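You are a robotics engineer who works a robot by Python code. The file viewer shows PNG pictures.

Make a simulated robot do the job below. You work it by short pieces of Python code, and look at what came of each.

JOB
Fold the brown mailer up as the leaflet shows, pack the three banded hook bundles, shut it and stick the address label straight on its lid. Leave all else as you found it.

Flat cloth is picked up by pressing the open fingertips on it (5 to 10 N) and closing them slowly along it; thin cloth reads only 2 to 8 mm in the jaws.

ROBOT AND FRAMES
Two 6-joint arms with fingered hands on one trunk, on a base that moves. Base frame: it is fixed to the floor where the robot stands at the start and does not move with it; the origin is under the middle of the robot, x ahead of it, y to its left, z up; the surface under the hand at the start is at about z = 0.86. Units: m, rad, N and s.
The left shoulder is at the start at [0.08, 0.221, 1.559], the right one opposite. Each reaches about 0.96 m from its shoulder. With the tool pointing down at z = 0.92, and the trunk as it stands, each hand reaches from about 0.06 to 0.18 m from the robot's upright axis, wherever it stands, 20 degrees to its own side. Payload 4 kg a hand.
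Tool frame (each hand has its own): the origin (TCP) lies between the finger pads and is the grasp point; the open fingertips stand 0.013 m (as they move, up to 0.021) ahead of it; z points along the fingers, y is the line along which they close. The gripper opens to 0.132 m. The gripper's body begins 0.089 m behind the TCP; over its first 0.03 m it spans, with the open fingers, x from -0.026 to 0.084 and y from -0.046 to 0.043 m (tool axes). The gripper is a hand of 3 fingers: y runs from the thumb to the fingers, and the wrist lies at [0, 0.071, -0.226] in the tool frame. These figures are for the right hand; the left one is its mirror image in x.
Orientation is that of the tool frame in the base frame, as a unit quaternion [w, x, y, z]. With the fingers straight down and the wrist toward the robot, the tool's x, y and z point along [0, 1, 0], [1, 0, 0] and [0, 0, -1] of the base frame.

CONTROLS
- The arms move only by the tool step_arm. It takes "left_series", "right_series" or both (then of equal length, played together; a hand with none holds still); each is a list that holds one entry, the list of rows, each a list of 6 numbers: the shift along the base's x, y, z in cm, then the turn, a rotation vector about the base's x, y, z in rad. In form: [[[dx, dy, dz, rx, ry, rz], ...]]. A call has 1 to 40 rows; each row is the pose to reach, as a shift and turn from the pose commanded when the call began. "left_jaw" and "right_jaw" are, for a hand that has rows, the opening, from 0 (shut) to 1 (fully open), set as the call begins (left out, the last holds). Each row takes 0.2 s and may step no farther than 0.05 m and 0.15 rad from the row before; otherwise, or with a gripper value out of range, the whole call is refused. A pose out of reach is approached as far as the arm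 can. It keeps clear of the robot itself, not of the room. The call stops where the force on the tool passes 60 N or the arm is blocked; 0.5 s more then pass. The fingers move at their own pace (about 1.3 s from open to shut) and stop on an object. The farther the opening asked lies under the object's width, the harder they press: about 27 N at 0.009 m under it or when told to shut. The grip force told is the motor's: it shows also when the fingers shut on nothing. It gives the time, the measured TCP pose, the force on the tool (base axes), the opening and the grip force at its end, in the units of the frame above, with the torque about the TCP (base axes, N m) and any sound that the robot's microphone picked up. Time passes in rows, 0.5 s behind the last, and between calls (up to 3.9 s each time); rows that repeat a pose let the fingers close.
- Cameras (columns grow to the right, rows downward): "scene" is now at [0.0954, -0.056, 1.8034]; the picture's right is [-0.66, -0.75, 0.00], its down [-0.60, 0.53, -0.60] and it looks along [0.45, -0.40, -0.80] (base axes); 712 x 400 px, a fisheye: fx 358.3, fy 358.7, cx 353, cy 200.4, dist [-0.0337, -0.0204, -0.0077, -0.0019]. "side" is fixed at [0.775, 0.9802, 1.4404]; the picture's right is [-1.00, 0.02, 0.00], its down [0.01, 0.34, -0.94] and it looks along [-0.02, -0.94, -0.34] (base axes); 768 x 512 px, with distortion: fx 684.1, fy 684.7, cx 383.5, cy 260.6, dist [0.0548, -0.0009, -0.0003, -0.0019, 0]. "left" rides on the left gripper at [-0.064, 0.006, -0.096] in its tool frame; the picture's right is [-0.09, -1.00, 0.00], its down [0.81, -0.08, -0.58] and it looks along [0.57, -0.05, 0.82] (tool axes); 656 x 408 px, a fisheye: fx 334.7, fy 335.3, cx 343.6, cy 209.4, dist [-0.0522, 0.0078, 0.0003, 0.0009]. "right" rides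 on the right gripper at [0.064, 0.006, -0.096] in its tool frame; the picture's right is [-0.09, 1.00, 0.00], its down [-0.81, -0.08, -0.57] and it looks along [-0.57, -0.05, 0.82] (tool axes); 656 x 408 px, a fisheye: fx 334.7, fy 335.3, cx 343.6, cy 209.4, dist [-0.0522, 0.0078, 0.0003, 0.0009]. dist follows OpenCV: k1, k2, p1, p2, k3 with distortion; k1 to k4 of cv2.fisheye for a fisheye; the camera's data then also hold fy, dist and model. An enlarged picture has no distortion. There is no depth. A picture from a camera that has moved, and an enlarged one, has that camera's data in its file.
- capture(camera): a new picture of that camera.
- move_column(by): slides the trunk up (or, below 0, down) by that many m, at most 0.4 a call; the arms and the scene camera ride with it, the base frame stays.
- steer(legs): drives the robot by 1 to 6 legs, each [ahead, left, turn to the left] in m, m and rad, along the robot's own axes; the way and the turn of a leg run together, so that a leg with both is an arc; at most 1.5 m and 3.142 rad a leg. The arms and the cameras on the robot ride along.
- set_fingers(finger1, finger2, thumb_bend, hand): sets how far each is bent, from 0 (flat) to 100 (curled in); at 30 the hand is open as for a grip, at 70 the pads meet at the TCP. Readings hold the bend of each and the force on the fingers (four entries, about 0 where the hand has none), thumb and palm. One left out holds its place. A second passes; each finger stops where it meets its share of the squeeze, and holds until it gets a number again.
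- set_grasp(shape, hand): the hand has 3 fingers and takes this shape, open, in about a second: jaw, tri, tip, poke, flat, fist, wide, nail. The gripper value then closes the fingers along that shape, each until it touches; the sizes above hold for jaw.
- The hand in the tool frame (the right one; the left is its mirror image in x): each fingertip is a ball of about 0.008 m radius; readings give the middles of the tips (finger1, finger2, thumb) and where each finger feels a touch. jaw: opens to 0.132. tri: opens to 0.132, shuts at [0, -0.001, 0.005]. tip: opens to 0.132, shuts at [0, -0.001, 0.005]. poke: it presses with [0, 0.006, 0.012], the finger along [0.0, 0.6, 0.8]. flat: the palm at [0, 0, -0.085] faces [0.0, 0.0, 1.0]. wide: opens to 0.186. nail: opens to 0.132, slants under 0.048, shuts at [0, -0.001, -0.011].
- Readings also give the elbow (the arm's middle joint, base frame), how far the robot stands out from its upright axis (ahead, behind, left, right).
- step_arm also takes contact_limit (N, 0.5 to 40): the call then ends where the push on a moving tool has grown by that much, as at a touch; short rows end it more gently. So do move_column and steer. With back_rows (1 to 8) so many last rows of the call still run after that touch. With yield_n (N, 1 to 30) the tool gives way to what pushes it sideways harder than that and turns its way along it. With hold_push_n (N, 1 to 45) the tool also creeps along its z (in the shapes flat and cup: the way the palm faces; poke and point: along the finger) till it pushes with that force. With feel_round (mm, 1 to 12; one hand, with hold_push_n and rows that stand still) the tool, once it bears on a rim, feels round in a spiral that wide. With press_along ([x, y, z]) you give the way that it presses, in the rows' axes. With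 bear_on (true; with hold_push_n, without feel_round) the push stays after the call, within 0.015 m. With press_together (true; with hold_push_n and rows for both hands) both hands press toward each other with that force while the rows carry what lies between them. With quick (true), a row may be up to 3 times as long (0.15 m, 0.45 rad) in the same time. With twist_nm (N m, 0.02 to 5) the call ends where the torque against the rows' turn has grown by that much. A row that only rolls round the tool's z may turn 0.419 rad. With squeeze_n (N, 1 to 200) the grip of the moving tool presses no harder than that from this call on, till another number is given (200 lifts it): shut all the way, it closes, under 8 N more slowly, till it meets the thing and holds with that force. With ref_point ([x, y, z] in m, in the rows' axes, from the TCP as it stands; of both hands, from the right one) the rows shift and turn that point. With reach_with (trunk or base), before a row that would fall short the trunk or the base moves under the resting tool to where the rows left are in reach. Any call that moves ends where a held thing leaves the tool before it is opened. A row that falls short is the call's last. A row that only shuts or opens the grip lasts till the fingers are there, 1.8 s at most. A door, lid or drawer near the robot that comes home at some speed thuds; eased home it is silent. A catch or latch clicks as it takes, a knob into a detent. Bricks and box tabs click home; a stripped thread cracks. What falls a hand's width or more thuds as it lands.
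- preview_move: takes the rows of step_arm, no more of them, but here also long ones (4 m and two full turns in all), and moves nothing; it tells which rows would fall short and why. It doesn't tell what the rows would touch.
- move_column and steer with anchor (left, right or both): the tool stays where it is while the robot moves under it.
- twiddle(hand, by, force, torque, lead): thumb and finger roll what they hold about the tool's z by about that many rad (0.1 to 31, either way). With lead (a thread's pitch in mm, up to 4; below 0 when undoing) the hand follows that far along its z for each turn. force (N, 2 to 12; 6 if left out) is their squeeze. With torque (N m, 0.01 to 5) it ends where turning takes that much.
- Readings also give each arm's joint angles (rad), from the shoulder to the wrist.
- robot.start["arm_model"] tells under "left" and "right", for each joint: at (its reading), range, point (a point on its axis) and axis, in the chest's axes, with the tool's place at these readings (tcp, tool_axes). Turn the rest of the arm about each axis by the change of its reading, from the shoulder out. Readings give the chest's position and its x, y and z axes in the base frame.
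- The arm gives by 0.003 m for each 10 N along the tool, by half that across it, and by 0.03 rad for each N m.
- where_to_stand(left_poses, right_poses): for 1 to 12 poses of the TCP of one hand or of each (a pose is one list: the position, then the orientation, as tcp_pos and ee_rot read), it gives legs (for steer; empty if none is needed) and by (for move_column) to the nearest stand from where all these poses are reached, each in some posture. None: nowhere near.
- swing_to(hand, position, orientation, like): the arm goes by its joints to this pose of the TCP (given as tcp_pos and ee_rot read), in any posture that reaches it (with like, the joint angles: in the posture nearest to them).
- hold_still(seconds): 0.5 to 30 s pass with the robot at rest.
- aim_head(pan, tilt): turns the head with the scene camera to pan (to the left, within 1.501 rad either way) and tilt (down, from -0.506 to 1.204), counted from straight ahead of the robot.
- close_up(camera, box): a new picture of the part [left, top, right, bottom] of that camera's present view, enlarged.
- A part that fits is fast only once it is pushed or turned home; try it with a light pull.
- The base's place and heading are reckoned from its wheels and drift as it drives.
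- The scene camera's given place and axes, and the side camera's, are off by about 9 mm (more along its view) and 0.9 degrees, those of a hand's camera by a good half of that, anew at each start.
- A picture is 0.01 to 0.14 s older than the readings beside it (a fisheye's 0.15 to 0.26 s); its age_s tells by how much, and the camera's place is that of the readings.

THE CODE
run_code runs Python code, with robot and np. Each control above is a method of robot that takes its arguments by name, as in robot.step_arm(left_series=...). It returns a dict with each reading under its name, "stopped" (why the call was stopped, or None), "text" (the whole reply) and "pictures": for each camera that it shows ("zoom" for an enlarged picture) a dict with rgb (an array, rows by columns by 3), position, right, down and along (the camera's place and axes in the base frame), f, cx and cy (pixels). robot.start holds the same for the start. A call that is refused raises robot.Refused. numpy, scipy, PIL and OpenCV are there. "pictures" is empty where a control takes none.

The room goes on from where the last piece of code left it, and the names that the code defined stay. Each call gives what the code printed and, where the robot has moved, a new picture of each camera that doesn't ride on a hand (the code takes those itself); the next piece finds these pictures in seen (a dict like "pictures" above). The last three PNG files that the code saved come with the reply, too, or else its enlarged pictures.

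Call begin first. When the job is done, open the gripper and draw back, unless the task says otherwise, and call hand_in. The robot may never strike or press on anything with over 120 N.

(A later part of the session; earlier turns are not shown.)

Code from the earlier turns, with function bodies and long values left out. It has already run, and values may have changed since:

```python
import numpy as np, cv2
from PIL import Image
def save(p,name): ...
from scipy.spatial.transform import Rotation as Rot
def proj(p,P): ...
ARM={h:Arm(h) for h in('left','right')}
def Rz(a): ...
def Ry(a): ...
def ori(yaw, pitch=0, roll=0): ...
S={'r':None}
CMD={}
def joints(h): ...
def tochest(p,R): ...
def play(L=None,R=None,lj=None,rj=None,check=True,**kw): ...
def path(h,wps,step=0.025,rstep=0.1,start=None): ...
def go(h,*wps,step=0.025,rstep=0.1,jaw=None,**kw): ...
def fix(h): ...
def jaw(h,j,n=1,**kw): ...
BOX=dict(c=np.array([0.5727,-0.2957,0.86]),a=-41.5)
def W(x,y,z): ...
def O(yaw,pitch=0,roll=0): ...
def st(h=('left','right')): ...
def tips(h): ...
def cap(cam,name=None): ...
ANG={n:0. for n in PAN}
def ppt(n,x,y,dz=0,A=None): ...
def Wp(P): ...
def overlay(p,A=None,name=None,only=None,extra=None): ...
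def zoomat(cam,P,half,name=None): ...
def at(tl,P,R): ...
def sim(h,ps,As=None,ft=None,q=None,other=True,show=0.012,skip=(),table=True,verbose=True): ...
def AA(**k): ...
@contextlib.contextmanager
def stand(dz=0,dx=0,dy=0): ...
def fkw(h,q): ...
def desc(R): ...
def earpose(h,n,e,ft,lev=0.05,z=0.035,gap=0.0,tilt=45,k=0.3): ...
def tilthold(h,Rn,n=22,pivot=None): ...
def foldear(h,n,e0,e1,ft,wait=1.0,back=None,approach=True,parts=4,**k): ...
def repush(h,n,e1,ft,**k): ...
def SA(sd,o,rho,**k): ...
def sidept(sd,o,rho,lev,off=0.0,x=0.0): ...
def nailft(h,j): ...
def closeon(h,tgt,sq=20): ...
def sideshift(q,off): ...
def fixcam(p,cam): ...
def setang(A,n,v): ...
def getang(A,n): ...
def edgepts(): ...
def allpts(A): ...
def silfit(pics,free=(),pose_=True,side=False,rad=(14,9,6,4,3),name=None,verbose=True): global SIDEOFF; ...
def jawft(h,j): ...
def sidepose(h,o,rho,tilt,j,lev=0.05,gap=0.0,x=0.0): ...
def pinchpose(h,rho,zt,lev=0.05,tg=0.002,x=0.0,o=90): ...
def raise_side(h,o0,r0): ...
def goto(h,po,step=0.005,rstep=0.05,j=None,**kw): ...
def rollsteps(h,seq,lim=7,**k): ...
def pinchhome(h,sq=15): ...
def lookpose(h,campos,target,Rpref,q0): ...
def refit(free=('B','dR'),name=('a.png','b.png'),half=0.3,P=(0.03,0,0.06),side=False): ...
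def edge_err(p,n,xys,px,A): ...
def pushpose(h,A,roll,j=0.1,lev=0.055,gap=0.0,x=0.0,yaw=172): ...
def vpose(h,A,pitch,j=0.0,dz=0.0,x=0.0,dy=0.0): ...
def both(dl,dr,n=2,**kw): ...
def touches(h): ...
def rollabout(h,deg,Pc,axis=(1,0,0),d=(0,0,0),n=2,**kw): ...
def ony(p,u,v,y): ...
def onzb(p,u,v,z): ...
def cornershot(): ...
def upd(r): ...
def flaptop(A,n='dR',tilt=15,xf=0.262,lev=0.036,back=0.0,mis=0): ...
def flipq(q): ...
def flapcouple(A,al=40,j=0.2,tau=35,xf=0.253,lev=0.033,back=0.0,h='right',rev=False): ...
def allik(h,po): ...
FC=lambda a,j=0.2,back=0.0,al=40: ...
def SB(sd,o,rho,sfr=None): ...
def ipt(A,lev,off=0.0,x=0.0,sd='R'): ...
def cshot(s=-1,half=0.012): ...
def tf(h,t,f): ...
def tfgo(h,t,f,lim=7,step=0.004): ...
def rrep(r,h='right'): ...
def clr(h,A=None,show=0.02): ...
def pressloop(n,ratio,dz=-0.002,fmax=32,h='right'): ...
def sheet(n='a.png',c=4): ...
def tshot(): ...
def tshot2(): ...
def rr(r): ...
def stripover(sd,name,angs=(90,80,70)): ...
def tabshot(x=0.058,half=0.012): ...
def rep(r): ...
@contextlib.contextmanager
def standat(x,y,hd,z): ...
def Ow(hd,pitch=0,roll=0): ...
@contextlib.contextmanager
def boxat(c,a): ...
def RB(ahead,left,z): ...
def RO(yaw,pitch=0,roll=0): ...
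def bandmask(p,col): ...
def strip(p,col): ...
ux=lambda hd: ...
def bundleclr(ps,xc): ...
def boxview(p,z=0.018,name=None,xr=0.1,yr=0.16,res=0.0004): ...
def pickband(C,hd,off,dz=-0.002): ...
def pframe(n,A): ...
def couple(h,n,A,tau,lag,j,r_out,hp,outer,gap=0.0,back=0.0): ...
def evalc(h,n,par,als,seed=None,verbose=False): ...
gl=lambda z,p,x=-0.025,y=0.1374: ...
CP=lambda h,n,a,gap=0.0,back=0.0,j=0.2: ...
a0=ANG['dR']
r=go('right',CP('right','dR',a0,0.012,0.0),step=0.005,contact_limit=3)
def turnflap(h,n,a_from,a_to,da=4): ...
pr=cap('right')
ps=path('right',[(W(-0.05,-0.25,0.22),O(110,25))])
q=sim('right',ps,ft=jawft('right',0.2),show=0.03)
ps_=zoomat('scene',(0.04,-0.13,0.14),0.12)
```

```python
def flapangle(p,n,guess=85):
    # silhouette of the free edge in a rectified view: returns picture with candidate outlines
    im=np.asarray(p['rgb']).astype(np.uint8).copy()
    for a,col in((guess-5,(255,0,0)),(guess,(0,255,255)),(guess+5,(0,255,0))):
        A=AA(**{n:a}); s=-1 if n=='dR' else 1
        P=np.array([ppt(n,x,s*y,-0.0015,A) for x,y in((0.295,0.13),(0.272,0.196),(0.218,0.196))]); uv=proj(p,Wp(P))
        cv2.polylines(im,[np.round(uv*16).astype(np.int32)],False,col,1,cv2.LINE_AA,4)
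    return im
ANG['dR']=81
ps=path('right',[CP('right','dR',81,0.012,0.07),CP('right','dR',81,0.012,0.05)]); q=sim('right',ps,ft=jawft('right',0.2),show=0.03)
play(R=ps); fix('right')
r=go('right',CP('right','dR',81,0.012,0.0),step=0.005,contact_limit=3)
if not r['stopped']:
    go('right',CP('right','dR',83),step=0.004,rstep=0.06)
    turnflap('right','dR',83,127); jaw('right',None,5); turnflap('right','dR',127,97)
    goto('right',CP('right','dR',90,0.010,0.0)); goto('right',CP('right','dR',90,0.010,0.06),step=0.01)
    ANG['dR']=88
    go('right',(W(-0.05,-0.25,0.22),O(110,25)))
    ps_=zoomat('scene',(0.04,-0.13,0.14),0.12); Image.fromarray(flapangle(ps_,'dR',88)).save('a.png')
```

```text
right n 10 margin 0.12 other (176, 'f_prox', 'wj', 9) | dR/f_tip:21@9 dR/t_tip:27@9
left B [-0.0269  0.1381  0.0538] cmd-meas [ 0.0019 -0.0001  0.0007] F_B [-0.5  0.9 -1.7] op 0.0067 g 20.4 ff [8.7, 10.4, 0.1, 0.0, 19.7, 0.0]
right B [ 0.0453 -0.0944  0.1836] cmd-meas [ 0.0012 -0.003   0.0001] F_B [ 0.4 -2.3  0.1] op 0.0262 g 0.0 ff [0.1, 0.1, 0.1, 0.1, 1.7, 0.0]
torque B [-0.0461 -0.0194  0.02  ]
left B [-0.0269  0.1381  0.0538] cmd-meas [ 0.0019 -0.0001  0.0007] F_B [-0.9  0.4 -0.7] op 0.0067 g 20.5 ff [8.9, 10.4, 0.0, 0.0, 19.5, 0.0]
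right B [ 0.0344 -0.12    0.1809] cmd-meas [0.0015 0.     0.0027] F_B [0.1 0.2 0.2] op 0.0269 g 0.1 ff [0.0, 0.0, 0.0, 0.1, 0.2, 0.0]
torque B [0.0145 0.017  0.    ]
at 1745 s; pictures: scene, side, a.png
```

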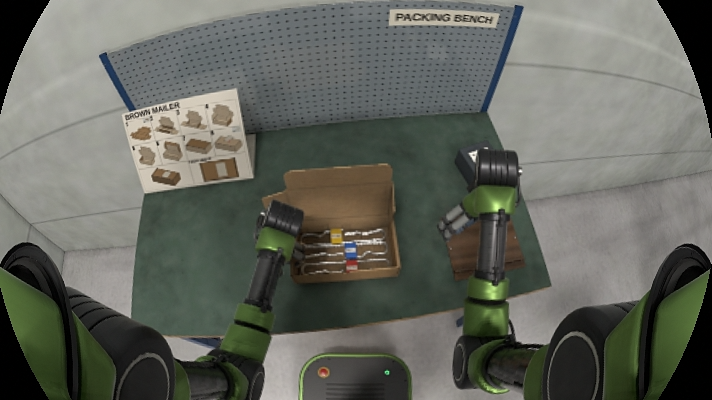

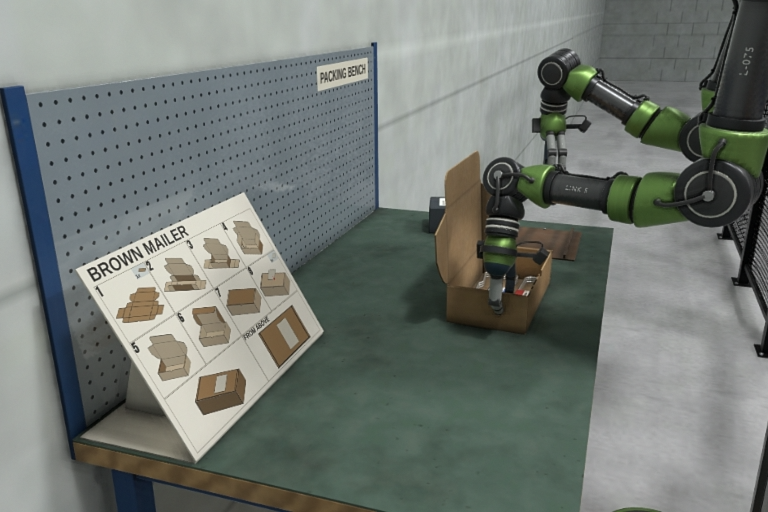

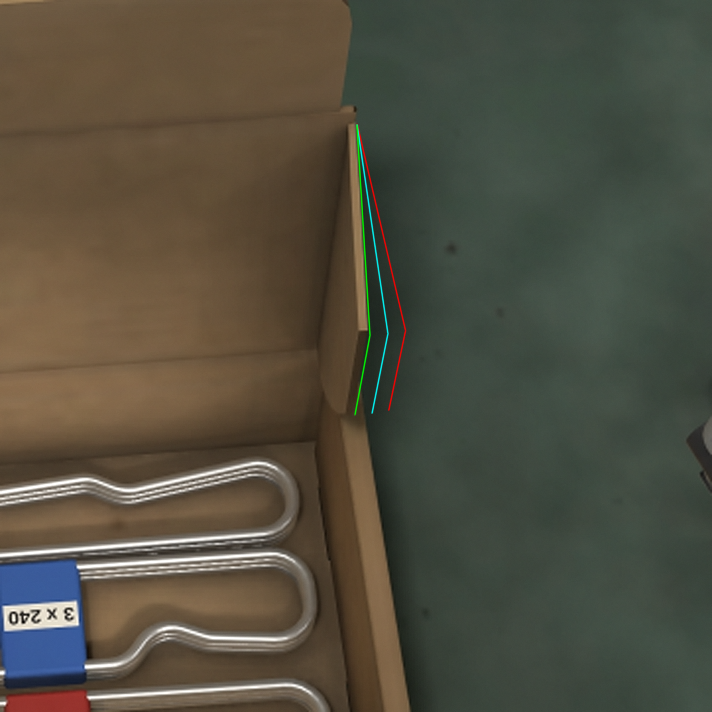

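```python
ANG['dR']=93.3; ANG['lid']=-1.0
gr=lambda z,p,x=-0.04,y=-0.1374,ro=-8: at(np.array([0,-0.0005,0.0045]),(x,y,z),O(90,p,ro))
ps=path('right',[gr(0.115,18),gr(0.05,14)]); q=sim('right',ps,ft=jawft('right',0.4),show=0.03)
if q is not None:
    go('right',gr(0.115,18),jaw=0.4); fix('right'); r=go('right',gr(0.05,14),step=0.008,contact_limit=4); st('right')
    if not r['stopped']:
        jaw('right',0.0,3,squeeze_n=20); st('right'); print(tips('right'))
        jaw('left',0.4,3,squeeze_n=200)
        a0=ANG['dL']
        ps=path('left',[gl(0.115,18),at(np.array([0,0,0.0045]),(-0.01,0.22,0.19),O(-110,32)),CP('left','dL',a0,0.012,0.11),CP('left','dL',a0,0.012,0.05)]); q=sim('left',ps,ft=jawft('left',0.4),show=0.03)
        if q is not None:
            play(L=ps[:4]); play(L=ps[4:],lj=0.2); fix('left'); pl=cap('left'); overlay(pl,name='a.png',only=('dL','lid','tuck'))
```

```text
right n 10 margin 0.14 other (122, 'wj', 'wj', 9) | F/f_mid:12@9 F/f_prox:21@9 F/f_tip:14@9 eFR/f_mid:29@9 eFR/f_tip:24@9 eFR/t_tip:25@8 iR/f_mid:26@9 iR/f_tip:21@8 iR/t_tip:27@8 oR/f_tip:27@8 oR/t_tip:21@8 sR/f_mid:27@9 sR/f_tip:22@8 sR/t_tip:23@7
right B [-0.0426 -0.138   0.0536] cmd-meas [0.002  0.     0.0008] F_B [-0.1  0.2  0. ] op 0.0526 g 0.0 ff [0.0, 0.0, 0.0, 0.1, 0.0, 0.0]
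right B [-0.0418 -0.1389  0.0528] cmd-meas [0.0012 0.0009 0.0016] F_B [ 0.  -0.5 -0.7] op 0.0058 g 19.4 ff [8.7, 9.7, 0.0, 0.0, 18.5, 0.0]
[[-0.0533 -0.1278  0.0489]
 [-0.0287 -0.1279  0.0521]
 [-0.0415 -0.1483  0.0473]]
left n 19 margin 0.12 other (130, 'wj', 'wj', 0) | dL/f_tip:29@18 eFL/f_tip:26@0 eFL/t_tip:24@0 iL/f_tip:21@0 iL/t_tip:27@0 oL/f_tip:28@0 oL/t_tip:21@0 sL/f_tip:23@0 sL/t_tip:23@1
at 1762 s; pictures: scene, side, a.png
```

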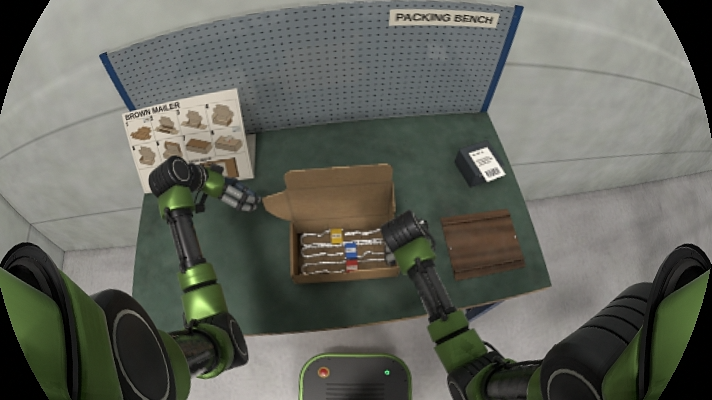

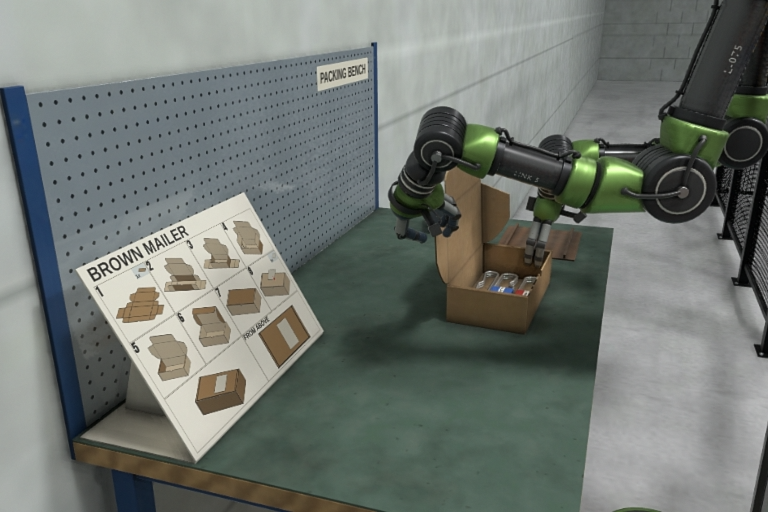

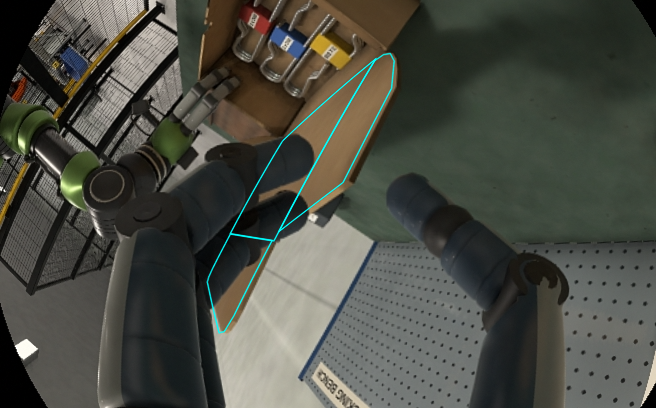

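```python
ps=[CP('left','dL',a) for a in range(0,126,5)]; q=joints('left'); 
sim('left',ps,As=[AA(dL=a) for a in range(0,126,5)],ft=jawft('left',0.2),show=0.012)
r=go('left',CP('left','dL',a0,0.012,0.0),step=0.005,contact_limit=3); st('left')
if not r['stopped']:
    go('left',CP('left','dL',a0),step=0.004,rstep=0.06); st('left')
    turnflap('left','dL',a0,30); pl=cap('left'); overlay(pl,name='a.png',only=('dL','lid','tuck'))
    turnflap('left','dL',30,60); pl=cap('left'); overlay(pl,name='b.png',only=('dL','lid','tuck'))
    ps_=zoomat('side',(0.03,0,0.12),0.22); overlay(ps_,name='c.png',only=('dL','lid','tuck','B'))
```

```text
left n 26 margin 0.07 other (80, 'cam', 'wj', 25) | dL/f_mid:3@20 dL/f_tip:0@0 dL/t_mid:5@0 dL/t_tip:0@0 lid/f_mid:8@25 lid/f_tip:9@25
left B [0.0833 0.1827 0.1749] cmd-meas [-0.0015 -0.0026  0.0005] F_B [ 0.   0.4 -0.2] op 0.0264 g 0.1 ff [0.0, 0.0, 0.0, 0.0, 0.1, 0.1]
left B [0.0811 0.1794 0.1785] cmd-meas [-0.0004 -0.0032  0.0009] F_B [0.6 0.7 0. ] op 0.0264 g 0.0 ff [0.0, 0.1, 0.1, 0.0, 0.2, 0.0]
left B [0.0592 0.1708 0.1816] cmd-meas [-0.0007 -0.0024  0.    ] F_B [ 0.7 -0.3 -0.9] op 0.0273 g 4.2 ff [0.0, 2.6, 0.0, 0.0, 3.8, 0.0]
right B [-0.0419 -0.1395  0.0529] cmd-meas [0.0013 0.0015 0.0015] F_B [-0.4 -1.6 -0.4] op 0.0058 g 20.0 ff [10.1, 9.3, 0.1, 0.1, 20.2, 0.1]
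torque B [ 0.0088 -0.0723 -0.07  ]
left B [0.0424 0.1519 0.1826] cmd-meas [-0.0001 -0.0018  0.0008] F_B [-0.3  2.2  0.5] op 0.0268 g 0.6 ff [0.0, 0.9, 0.1, 0.1, 2.4, 0.0]
right B [-0.0421 -0.1394  0.053 ] cmd-meas [0.0014 0.0014 0.0014] F_B [ 1.1 -0.5 -0.6] op 0.0058 g 20.1 ff [9.9, 9.2, 0.0, 0.1, 20.4, 0.0]
torque B [ 0.0393 -0.016  -0.01  ]
at 1770 s; pictures: scene, side, a.png, b.png, c.png
```

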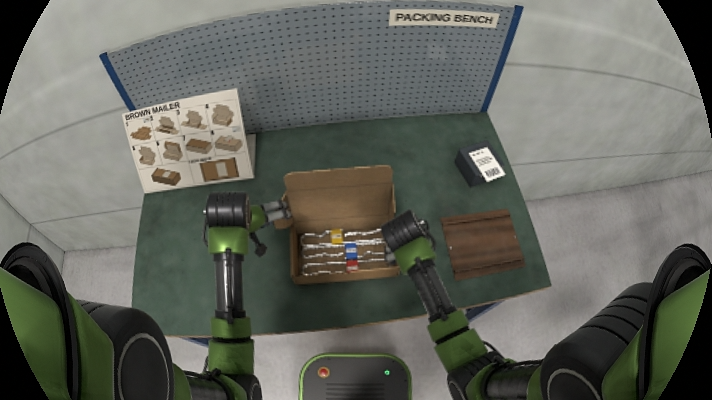

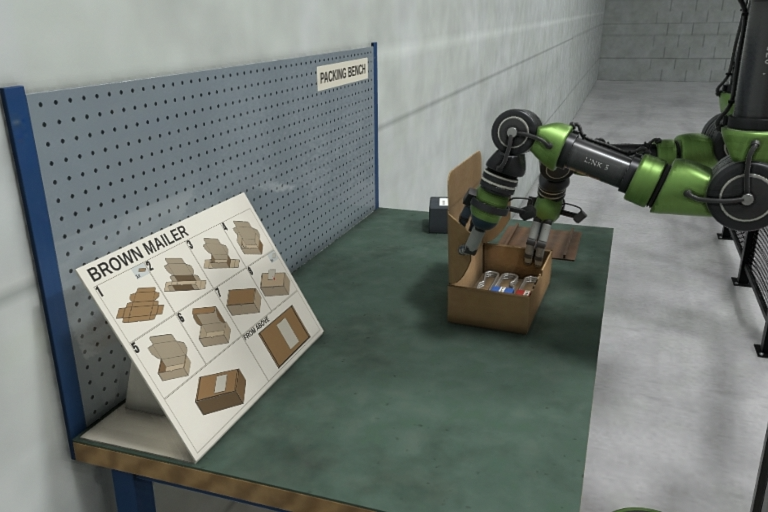

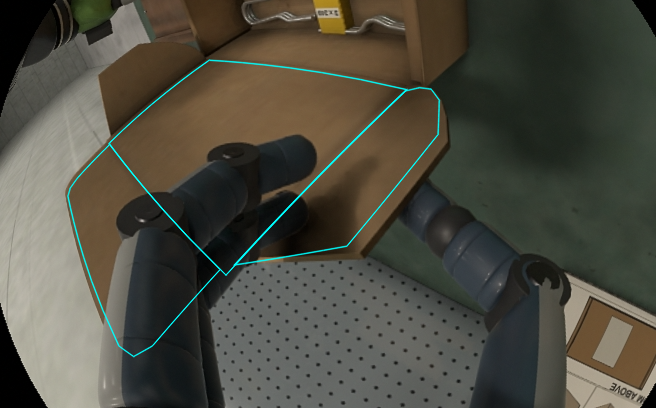

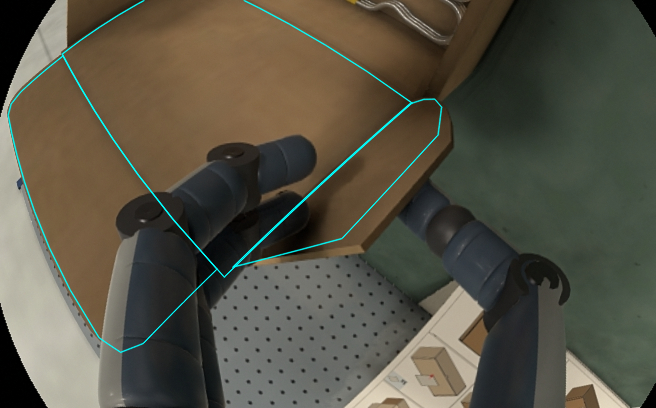

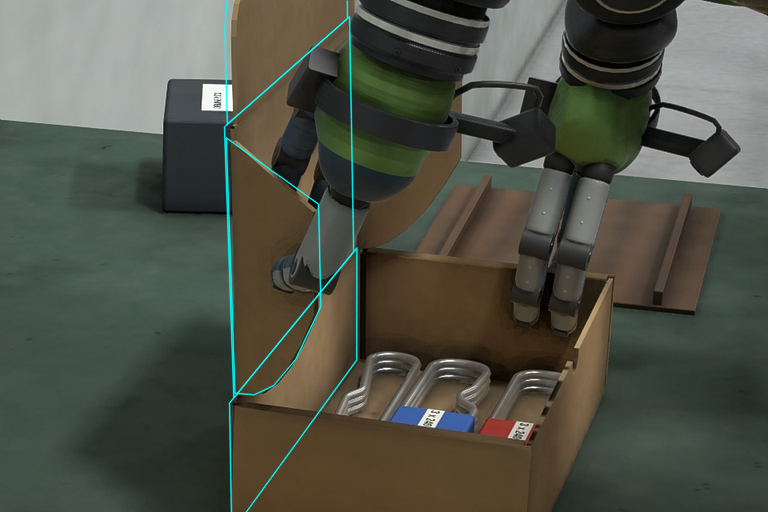

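```python
turnflap('left','dL',60,124); jaw('left',None,4); pl=cap('left'); overlay(pl,name='b.png',only=('dL','lid','tuck'))
turnflap('left','dL',124,95)
goto('left',CP('left','dL',88,0.010,0.0)); goto('left',CP('left','dL',88,0.010,0.06),step=0.01)
ANG['dL']=86
ps=path('left',[(W(-0.05,0.25,0.22),O(-110,25))]); q=sim('left',ps,ft=jawft('left',0.2),show=0.03)
if q is not None: play(L=ps)
ps_=zoomat('scene',(0.04,0.13,0.14),0.12); Image.fromarray(flapangle(ps_,'dL',88)).save('a.png')
ps_=zoomat('scene',(0.04,-0.13,0.14),0.12); Image.fromarray(flapangle(ps_,'dR',88)).save('c.png')
```

```text
> stopped in row 8 (left hand): the held thing left the tool; the commanded pose is now the measured one
STOP stopped in row 8 (left hand): the held thing left the tool; the commanded pose is now the measured one
left B [0.0476 0.0993 0.1838] cmd-meas [-0.0006  0.      0.0005] F_B [-0.5  1.3  0. ] op 0.0259 g 0.0 ff [0.0, 0.0, 0.0, 0.0, 1.8, 0.0]
right B [-0.0421 -0.1394  0.053 ] cmd-meas [0.0014 0.0014 0.0014] F_B [-0.3  0.7  0.4] op 0.0058 g 20.1 ff [10.1, 9.2, 0.1, 0.0, 20.1, 0.0]
torque B [ 0.0422  0.0287 -0.05  ]
left B [0.0375 0.1209 0.1834] cmd-meas [0.0003 0.0008 0.001 ] F_B [-0.1  0.2  0.6] op 0.0252 g 0.0 ff [0.1, 0.0, 0.1, 0.1, 0.3, 0.1]
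right B [-0.042  -0.1395  0.0529] cmd-meas [0.0014 0.0015 0.0015] F_B [ 0.9 -0.6  0.1] op 0.0058 g 20.4 ff [10.2, 9.5, 0.0, 0.1, 20.1, 0.0]
torque B [-0.0092 -0.0039 -0.05  ]
left n 11 margin 0.09 other (182, 'f_prox', 'wj', 0) |
at 1785 s; pictures: scene, side, b.png, a.png, c.png
```

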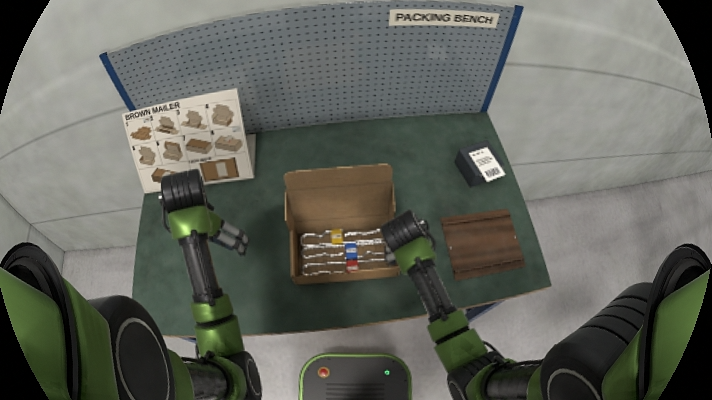

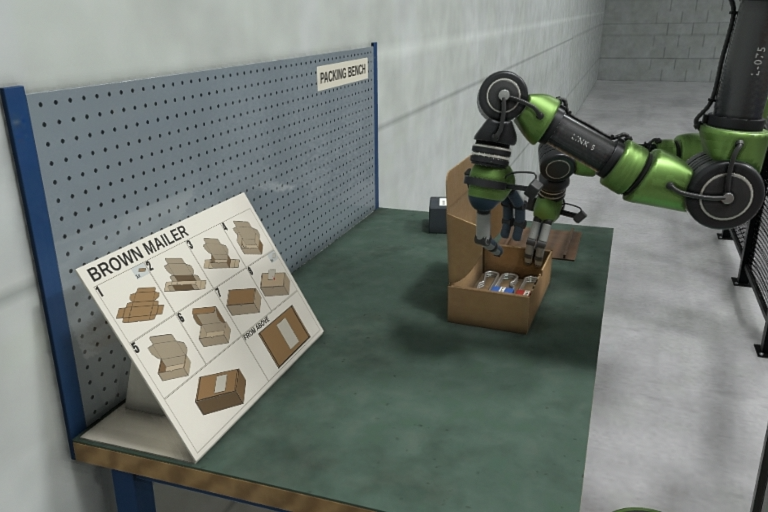

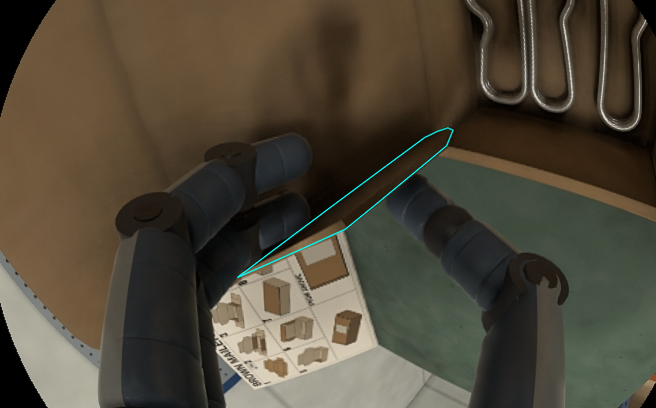

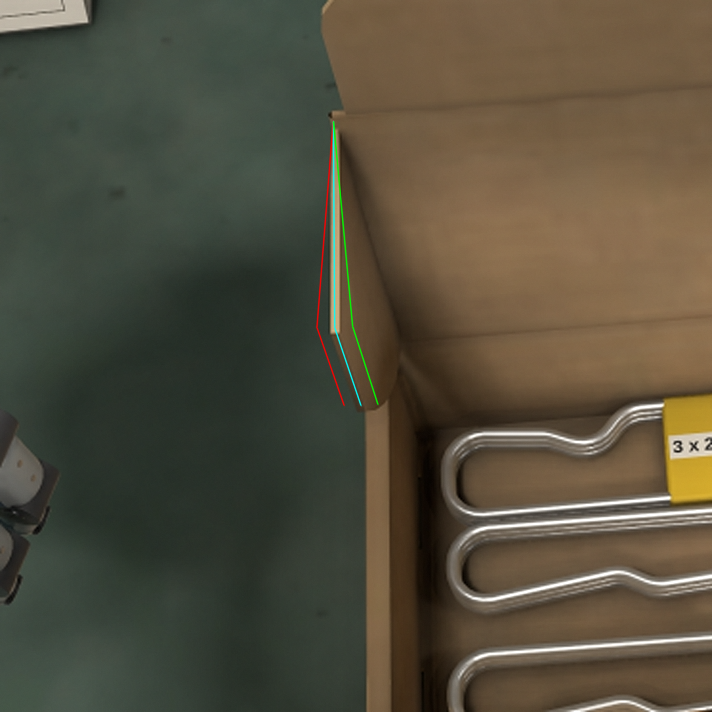

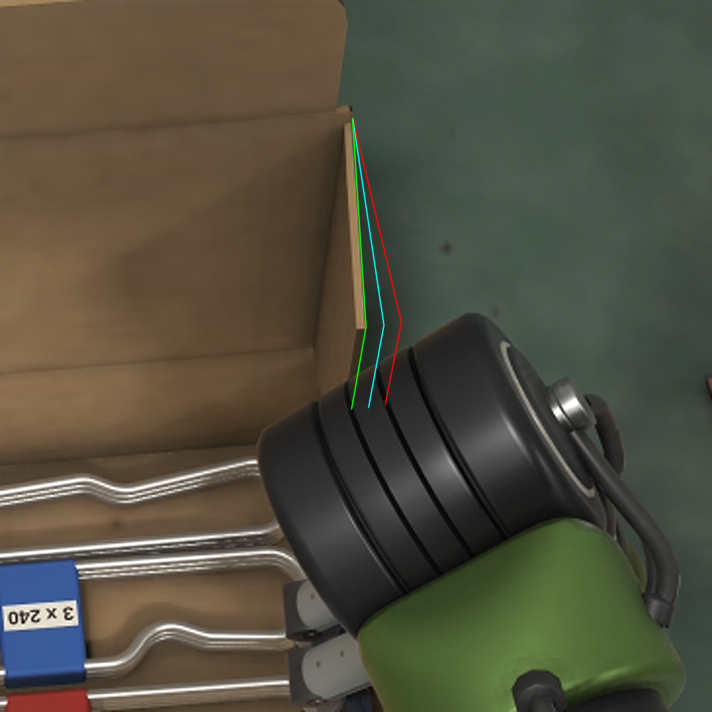

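```python
ANG['dL']=87.5; ANG['lid']=-0.5
GJ=np.array([0,-0.0005,0.0045])
def tuckpose(a,tilt,y0=0.02,r=0.052,back=0.0,yaw=0.0,tl=None,off=0.0):
    A=AA(tuck=a); o0,c,o,nn=pframe('tuck',A); P=o0-c*y0+o*r-nn*off
    R=Rz(BOX['a'])@Ry(0)@ori(0,tilt)
    if yaw: # swing about the panel normal
        R=Rz(BOX['a'])@Rot.from_rotvec(nn*np.radians(yaw)).as_matrix()@ori(0,tilt)
    p,R=at(GJ if tl is None else tl,P,R); return p-R[:,2]*back,R
sched=[(0,35),(10,42),(20,52),(30,61),(40,70),(50,77),(60,80),(70,82),(80,82)]
for dx in(0,-0.08):
  for yaw in(0,-20,20):
    with stand(dx=dx):
        out=[]
        for a,t in sched[::2]:
            so=[s for s in allik('left',tuckpose(a,t,yaw=yaw))]
            out.append([(np.round(s,1).tolist(),round(ARM['left'].margin(s),2)) for s in so if s[4]<0][:1])
        print(dx,yaw,'z',np.round(Rz(-BOX['a'])@tuckpose(0,35,yaw=yaw)[1][:,2],2)); [print('   ',o) for o in out]
print(joints('left'))
```

```text
0 0 z [ 0.57 -0.   -0.82]
    []
    [([-0.5, 0.0, 2.1, -0.1, -1.9, 0.5], np.float64(0.08))]
    [([-0.6, -0.2, 2.1, -0.3, -1.5, 0.7], np.float64(0.47))]
    [([-0.7, -0.3, 2.0, -0.5, -1.3, 0.8], np.float64(0.54))]
    [([-0.7, -0.3, 2.0, -0.6, -1.2, 0.9], np.float64(0.59))]
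0 -20 z [ 0.58  0.27 -0.77]
    []
    []
    [([-0.8, -0.0, 1.9, -0.6, -1.8, 0.8], np.float64(0.22))]
    [([-0.8, -0.1, 1.8, -0.7, -1.6, 1.1], np.float64(0.38))]
    [([-0.9, -0.1, 1.8, -0.7, -1.5, 1.2], np.float64(0.47))]
0 20 z [ 0.58 -0.27 -0.77]
    []
    [([-0.3, -0.1, 2.1, 0.3, -1.8, 0.4], np.float64(0.26))]
    [([-0.4, -0.3, 2.2, 0.1, -1.3, 0.3], np.float64(0.41))]
    [([-0.4, -0.4, 2.1, -0.0, -1.0, 0.3], np.float64(0.47))]
    [([-0.5, -0.4, 2.1, -0.1, -0.9, 0.3], np.float64(0.51))]
-0.08 0 z [ 0.57 -0.   -0.82]
    []
    [([-0.4, 0.2, 1.8, -0.1, -1.9, 0.5], np.float64(0.13))]
    [([-0.5, 0.0, 1.9, -0.3, -1.5, 0.6], np.float64(0.53))]
    [([-0.6, -0.1, 1.9, -0.4, -1.2, 0.7], np.float64(0.7))]
    [([-0.6, -0.1, 1.8, -0.5, -1.1, 0.7], np.float64(0.74))]
-0.08 -20 z [ 0.58  0.27 -0.77]
    []
    [([-0.5, 0.3, 1.7, -0.4, -2.0, 0.5], np.float64(0.02))]
    [([-0.6, 0.2, 1.7, -0.6, -1.7, 0.7], np.float64(0.31))]
    [([-0.7, 0.1, 1.7, -0.7, -1.5, 1.0], np.float64(0.49))]
    [([-0.7, 0.1, 1.6, -0.7, -1.4, 1.1], np.float64(0.58))]
-0.08 20 z [ 0.58 -0.27 -0.77]
    []
    [([-0.2, 0.1, 1.9, 0.3, -1.7, 0.3], np.float64(0.27))]
    [([-0.3, -0.1, 2.0, 0.1, -1.3, 0.3], np.float64(0.6))]
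    [([-0.3, -0.2, 1.9, 0.1, -1.0, 0.2], np.float64(0.64))]
    [([-0.3, -0.2, 1.9, -0.0, -1.0, 0.1], np.float64(0.67))]
[ 0.267 -0.068  2.126 -0.237 -1.915 -2.19 ]
at 1785 s; pictures: none, as the robot has not moved
```

```python
TP=lambda a,t,**k: tuckpose(a,t,y0=0.04,yaw=15,**k)
sched=[(0,50),(10,52),(20,56),(30,62),(40,70),(50,77),(60,81),(75,83),(90,80),(105,76),(116,72)]
app=path('left',[(W(-0.05,0.22,0.28),O(-70,40)),(W(-0.03,0.12,0.33),O(-25,52)),TP(0,52,back=0.07),TP(0,50,back=0.035)],rstep=0.12)
q=sim('left',app,ft=jawft('left',0.25),show=0.03); print(q)
if q is not None:
    ins=path('left',[TP(0,50)],start=app[-1],step=0.005); q=sim('left',ins,ft=jawft('left',0.25),q=q,show=0.012)
    for a,t in sched:
        ld=np.radians(t-a); j=(0.019/np.cos(ld)-0.017)/0.132
        print(a,t,end=' '); q=sim('left',[TP(a,t)],As=AA(tuck=a),ft=jawft('left',j),q=q,show=0.012)
def preview(h,ps):
    p0,R0=CMD[h]; rows=[[float(x) for x in np.r_[(p-p0)*100,Rot.from_matrix(Rr@R0.T).as_rotvec()]] for p,Rr in ps]
    print(robot.preview_move(**{h+'_series':[rows]})['text'][:900])
preview('left',app[::3]+[TP(a,t) for a,t in sched])
```

```text
IK FAIL row 1 of 21 [ 0.298  -0.0598  2.1642 -0.1894 -2.0071 -2.0133]
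None
left hand would fall short: row 2, 3, 4, 5, 6, 7, 8 (row 2: joint 5 at its end (1 is at the shoulder); short by 0.019 m and 0.209 rad; another posture of the arm reaches the last pose; with reach_with the robot looks for a place from which the rows are in reach)
left fingertips at the last pose, as now bent (base frame): [[0.558, -0.348, 1.083], [0.571, -0.329, 1.086], [0.555, -0.326, 1.044]]
at 1785 s; pictures: scene, side
```

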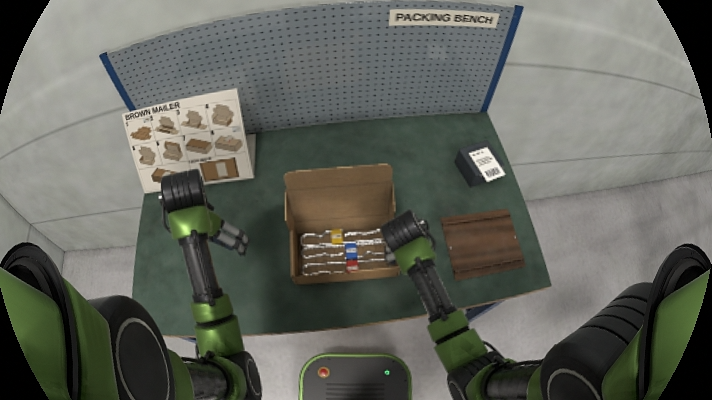

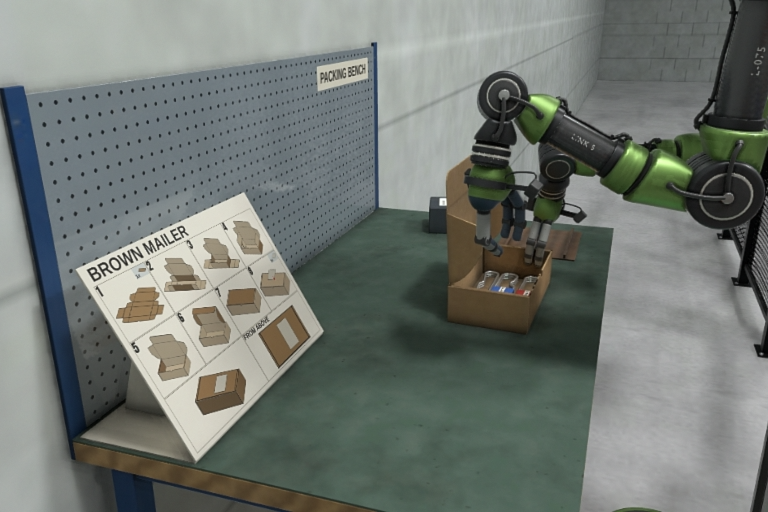

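```python
def qof(h,po,seed=None,normal=True):
    if seed is not None:
        q,e=ARM[h].ik(*tochest(*po),seed)
        if e<1e-3: return q
    so=[s for s in allik(h,po) if (s[4]<0)==normal]
    if not so: raise RuntimeError('no ik')
    return max(so,key=ARM[h].margin)
def jpath(h,*poses,step=0.025,rstep=0.1,q0=None):
    q=joints(h) if q0 is None else q0; out=[]
    for po in poses:
        q1=qof(h,po,q); f=lambda t:fkw(h,q+(q1-q)*t)[:2]; S_=[f(t) for t in np.linspace(0,1,21)]
        n=int(max(max(np.linalg.norm(a[0]-b[0])/step,Rot.from_matrix(a[1]@b[1].T).magnitude()/rstep) for a,b in zip(S_,S_[1:]))*20)+1
        out+=[f(t) for t in np.linspace(0,1,n+1)[1:-1]]+[po]; q=q1
    return out
app=jpath('left',(W(-0.02,0.17,0.30),O(-50,55,10)),TP(0,55,back=0.06),TP(0,50,back=0.035))
q=sim('left',app,ft=jawft('left',0.25),show=0.04); print(q)
if q is not None:
    ins=path('left',[TP(0,50)],start=app[-1],step=0.005); q=sim('left',ins,ft=jawft('left',0.25),q=q,show=0.012)
    for a,t in sched:
        ld=np.radians(t-a); j=(0.019/np.cos(ld)-0.017)/0.132
        print(a,t,end=' '); q=sim('left',[TP(a,t)],As=AA(tuck=a),ft=jawft('left',j),q=q,show=0.012)
preview('left',app[::2]+[TP(a,t) for a,t in sched])
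```

```text
left n 24 margin 0.09 other (96, 'cam', 'wj', 21) | tuck/f_mid:28@23 tuck/f_tip:13@23 tuck/t_tip:33@23
[-0.3049 -0.0299  2.2168  0.1748 -1.917   0.5165]
left n 7 margin 0.10 other (97, 'cam', 'wj', 3) | tuck/f_mid:9@6 tuck/f_tip:-1@3 tuck/t_tip:6@6
0 50 left n 1 margin 0.16 other (97, 'cam', 'wj', 0) | tuck/f_mid:0@0 tuck/f_tip:-1@0 tuck/t_tip:0@0
10 52 left n 1 margin 0.20 other (89, 'cam', 'wj', 0) | tuck/f_mid:1@0 tuck/f_tip:0@0 tuck/t_tip:0@0
20 56 left n 1 margin 0.30 other (78, 'cam', 'wj', 0) | tuck/f_mid:2@0 tuck/f_tip:0@0 tuck/t_tip:0@0
30 62 left n 1 margin 0.38 other (65, 'cam', 'wj', 0) | tuck/f_mid:3@0 tuck/f_tip:0@0 tuck/t_tip:0@0
40 70 left n 1 margin 0.39 other (53, 'cam', 'wj', 0) | tuck/f_mid:3@0 tuck/f_tip:0@0 tuck/t_tip:0@0
50 77 left n 1 margin 0.42 other (45, 'cam', 'wj', 0) | tuck/f_mid:4@0 tuck/f_tip:0@0 tuck/t_tip:0@0
60 81 left n 1 margin 0.46 other (43, 'cam', 'wj', 0) | tuck/f_mid:6@0 tuck/f_tip:0@0 tuck/t_tip:0@0
75 83 left n 1 margin 0.50 other (45, 'cam', 'wj', 0) | tuck/f_mid:9@0 tuck/f_tip:0@0 tuck/t_mid:11@0 tuck/t_tip:0@0
90 80 left n 1 margin 0.51 other (47, 'cam', 'wj', 0) | tuck/f_tip:0@0 tuck/t_mid:7@0 tuck/t_tip:0@0
105 76 left n 1 margin 0.52 other (46, 'cam', 'wj', 0) | tuck/f_tip:0@0 tuck/t_mid:2@0 tuck/t_tip:0@0
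116 72 left n 1 margin 0.54 other (44, 'cam', 'wj', 0) | tuck/f_tip:0@0 tuck/t_mid:0@0 tuck/t_tip:-1@0
every row is in reach
left fingertips at the last pose, as now bent (base frame): [[0.558, -0.348, 1.083], [0.571, -0.329, 1.086], [0.555, -0.326, 1.044]]
at 1785 s; pictures: scene, side
```

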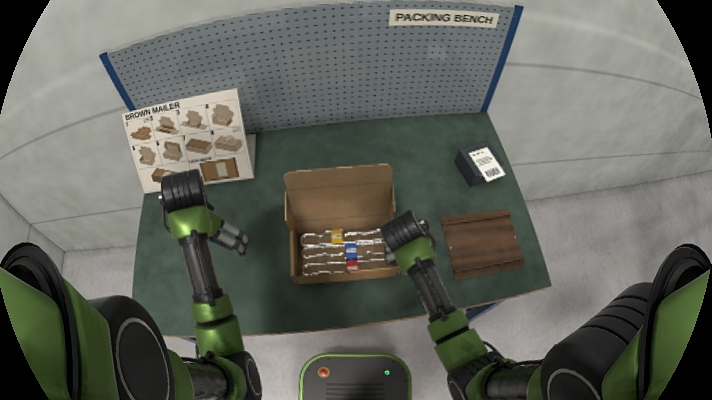

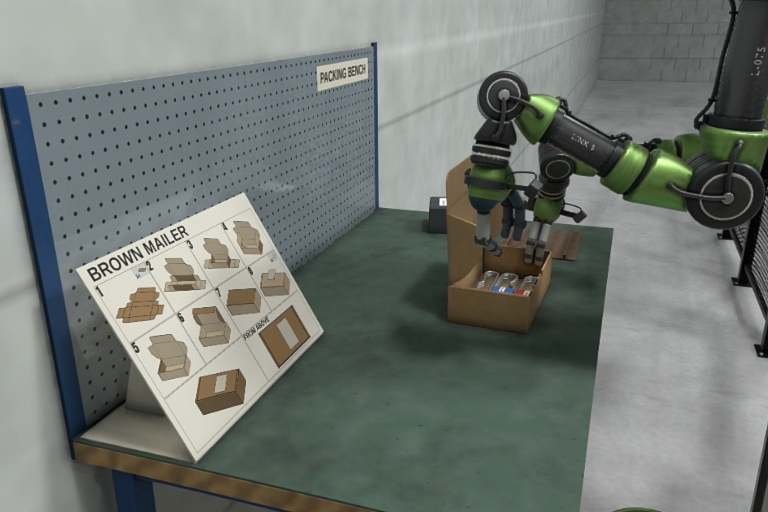

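```python
play(L=app,lj=0.32); fix('left')
r=go('left',TP(0,50),step=0.005,contact_limit=3); st('left'); print(tips('left'))
pl=cap('left'); overlay(pl,name='a.png',only=('tuck','lid'))
ps_=zoomat('side',(0.03,0,0.22),0.2); overlay(ps_,name='b.png',only=('dL','lid','tuck','B'));
```

```text
left B [0.0859 0.0412 0.2827] cmd-meas [ 0.0013 -0.0003 -0.0024] F_B [-0.5  0.8  0.9] op 0.0404 g 0.0 ff [0.0, 0.0, 0.0, 0.1, 0.0, 0.0]
[[0.1096 0.0341 0.3037]
 [0.1082 0.0578 0.2975]
 [0.0699 0.0344 0.2584]]
at 1793 s; pictures: scene, side, a.png, b.png
```

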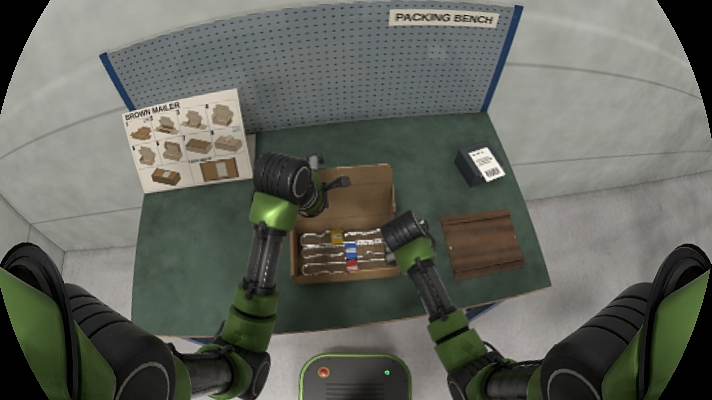

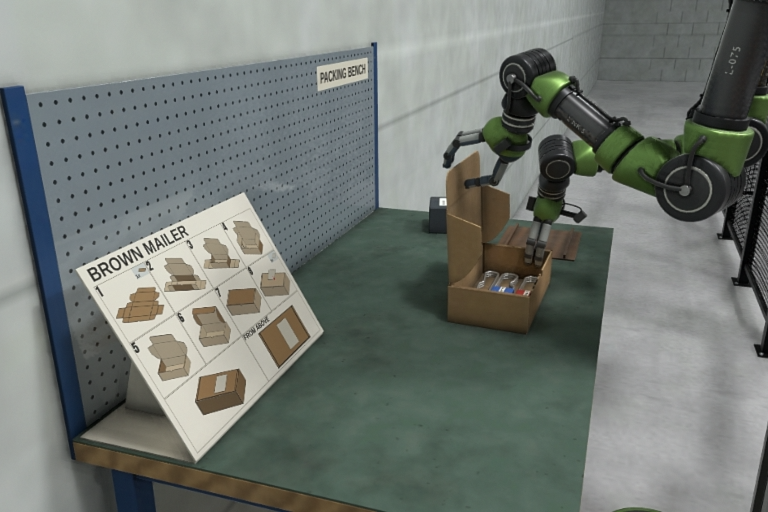

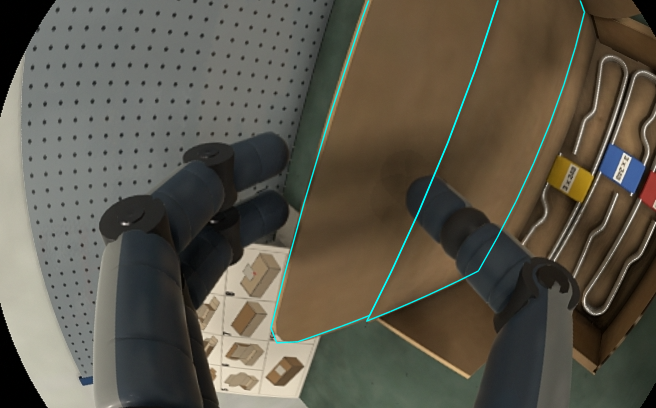

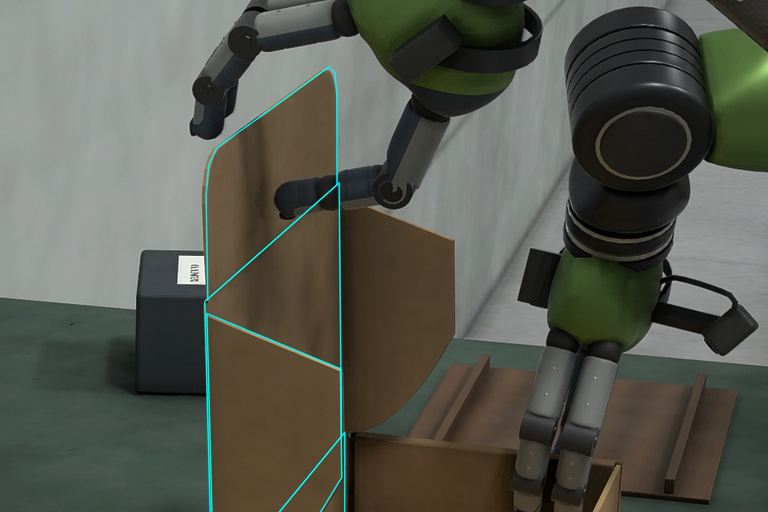

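```python
TP=lambda a,t,**k: tuckpose(a,t,y0=0.04,yaw=15,**{'r':0.048,**k})
go('left',TP(2,50),step=0.003); st('left')
jaw('left',0.0,4,squeeze_n=14); st(); print(tips('left'))
def look(n1,n2=None,only=('dL','lid','tuck','B')):
    ps_=zoomat('side',(0.03,0,0.18),0.24); overlay(ps_,name=n1,only=only)
    if n2: pl=cap('left'); overlay(pl,name=n2,only=('tuck','lid'))
ANG['tuck']=2; look('a.png')
def tuckgo(a,t,**k):
    r=goto('left',TP(a,t),step=0.004,rstep=0.05,**k); ANG['tuck']=a; st(); print('tq',Rz(-BOX['a'])@np.array(S['r']['left_ft_torque']))
tuckgo(12,52); tuckgo(22,57,squeeze_n=22); look('b.png','c.png')
```

```text
left B [0.0846 0.0424 0.2779] cmd-meas [ 0.0008 -0.0016 -0.0015] F_B [-0.2 -0.1 -0.1] op 0.0404 g 0.1 ff [0.0, 0.1, 0.0, 0.0, 0.0, 0.1]
left B [0.083  0.0422 0.2762] cmd-meas [ 0.0024 -0.0014  0.0002] F_B [-1.6  0.5  0.1] op 0.0103 g 13.8 ff [5.3, 4.6, 0.0, 0.1, 11.6, 0.0]
right B [-0.042  -0.1395  0.053 ] cmd-meas [0.0014 0.0015 0.0014] F_B [-0.4  0.5  0.4] op 0.0058 g 20.4 ff [9.9, 10.6, 0.0, 0.0, 20.0, 0.0]
[[0.0936 0.0326 0.2848]
 [0.0939 0.0555 0.2789]
 [0.0773 0.0404 0.2678]]
left B [0.0764 0.0413 0.2765] cmd-meas [ 0.0005 -0.0003 -0.0008] F_B [-0.8 -0.3  2.8] op 0.0095 g 14.1 ff [5.7, 4.9, 0.1, 0.0, 11.5, 0.0]
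right B [-0.042  -0.1395  0.053 ] cmd-meas [0.0014 0.0015 0.0014] F_B [1.  0.4 0. ] op 0.0058 g 19.7 ff [10.0, 10.3, 0.0, 0.1, 20.2, 0.0]
tq [-0.0327  0.2575  0.01  ]
left B [0.0684 0.0423 0.2743] cmd-meas [ 0.0002 -0.0013 -0.0009] F_B [-1.5 -1.1  3.2] op 0.0086 g 21.9 ff [9.0, 7.8, 0.0, 0.0, 17.9, 0.0]
right B [-0.0421 -0.1395  0.053 ] cmd-meas [0.0015 0.0015 0.0014] F_B [0.6 0.5 0.1] op 0.0058 g 20.0 ff [10.2, 10.4, 0.0, 0.1, 20.0, 0.1]
tq [-0.0773  0.2604  0.02  ]
at 1798 s; pictures: scene, side, a.png, b.png, c.png
```

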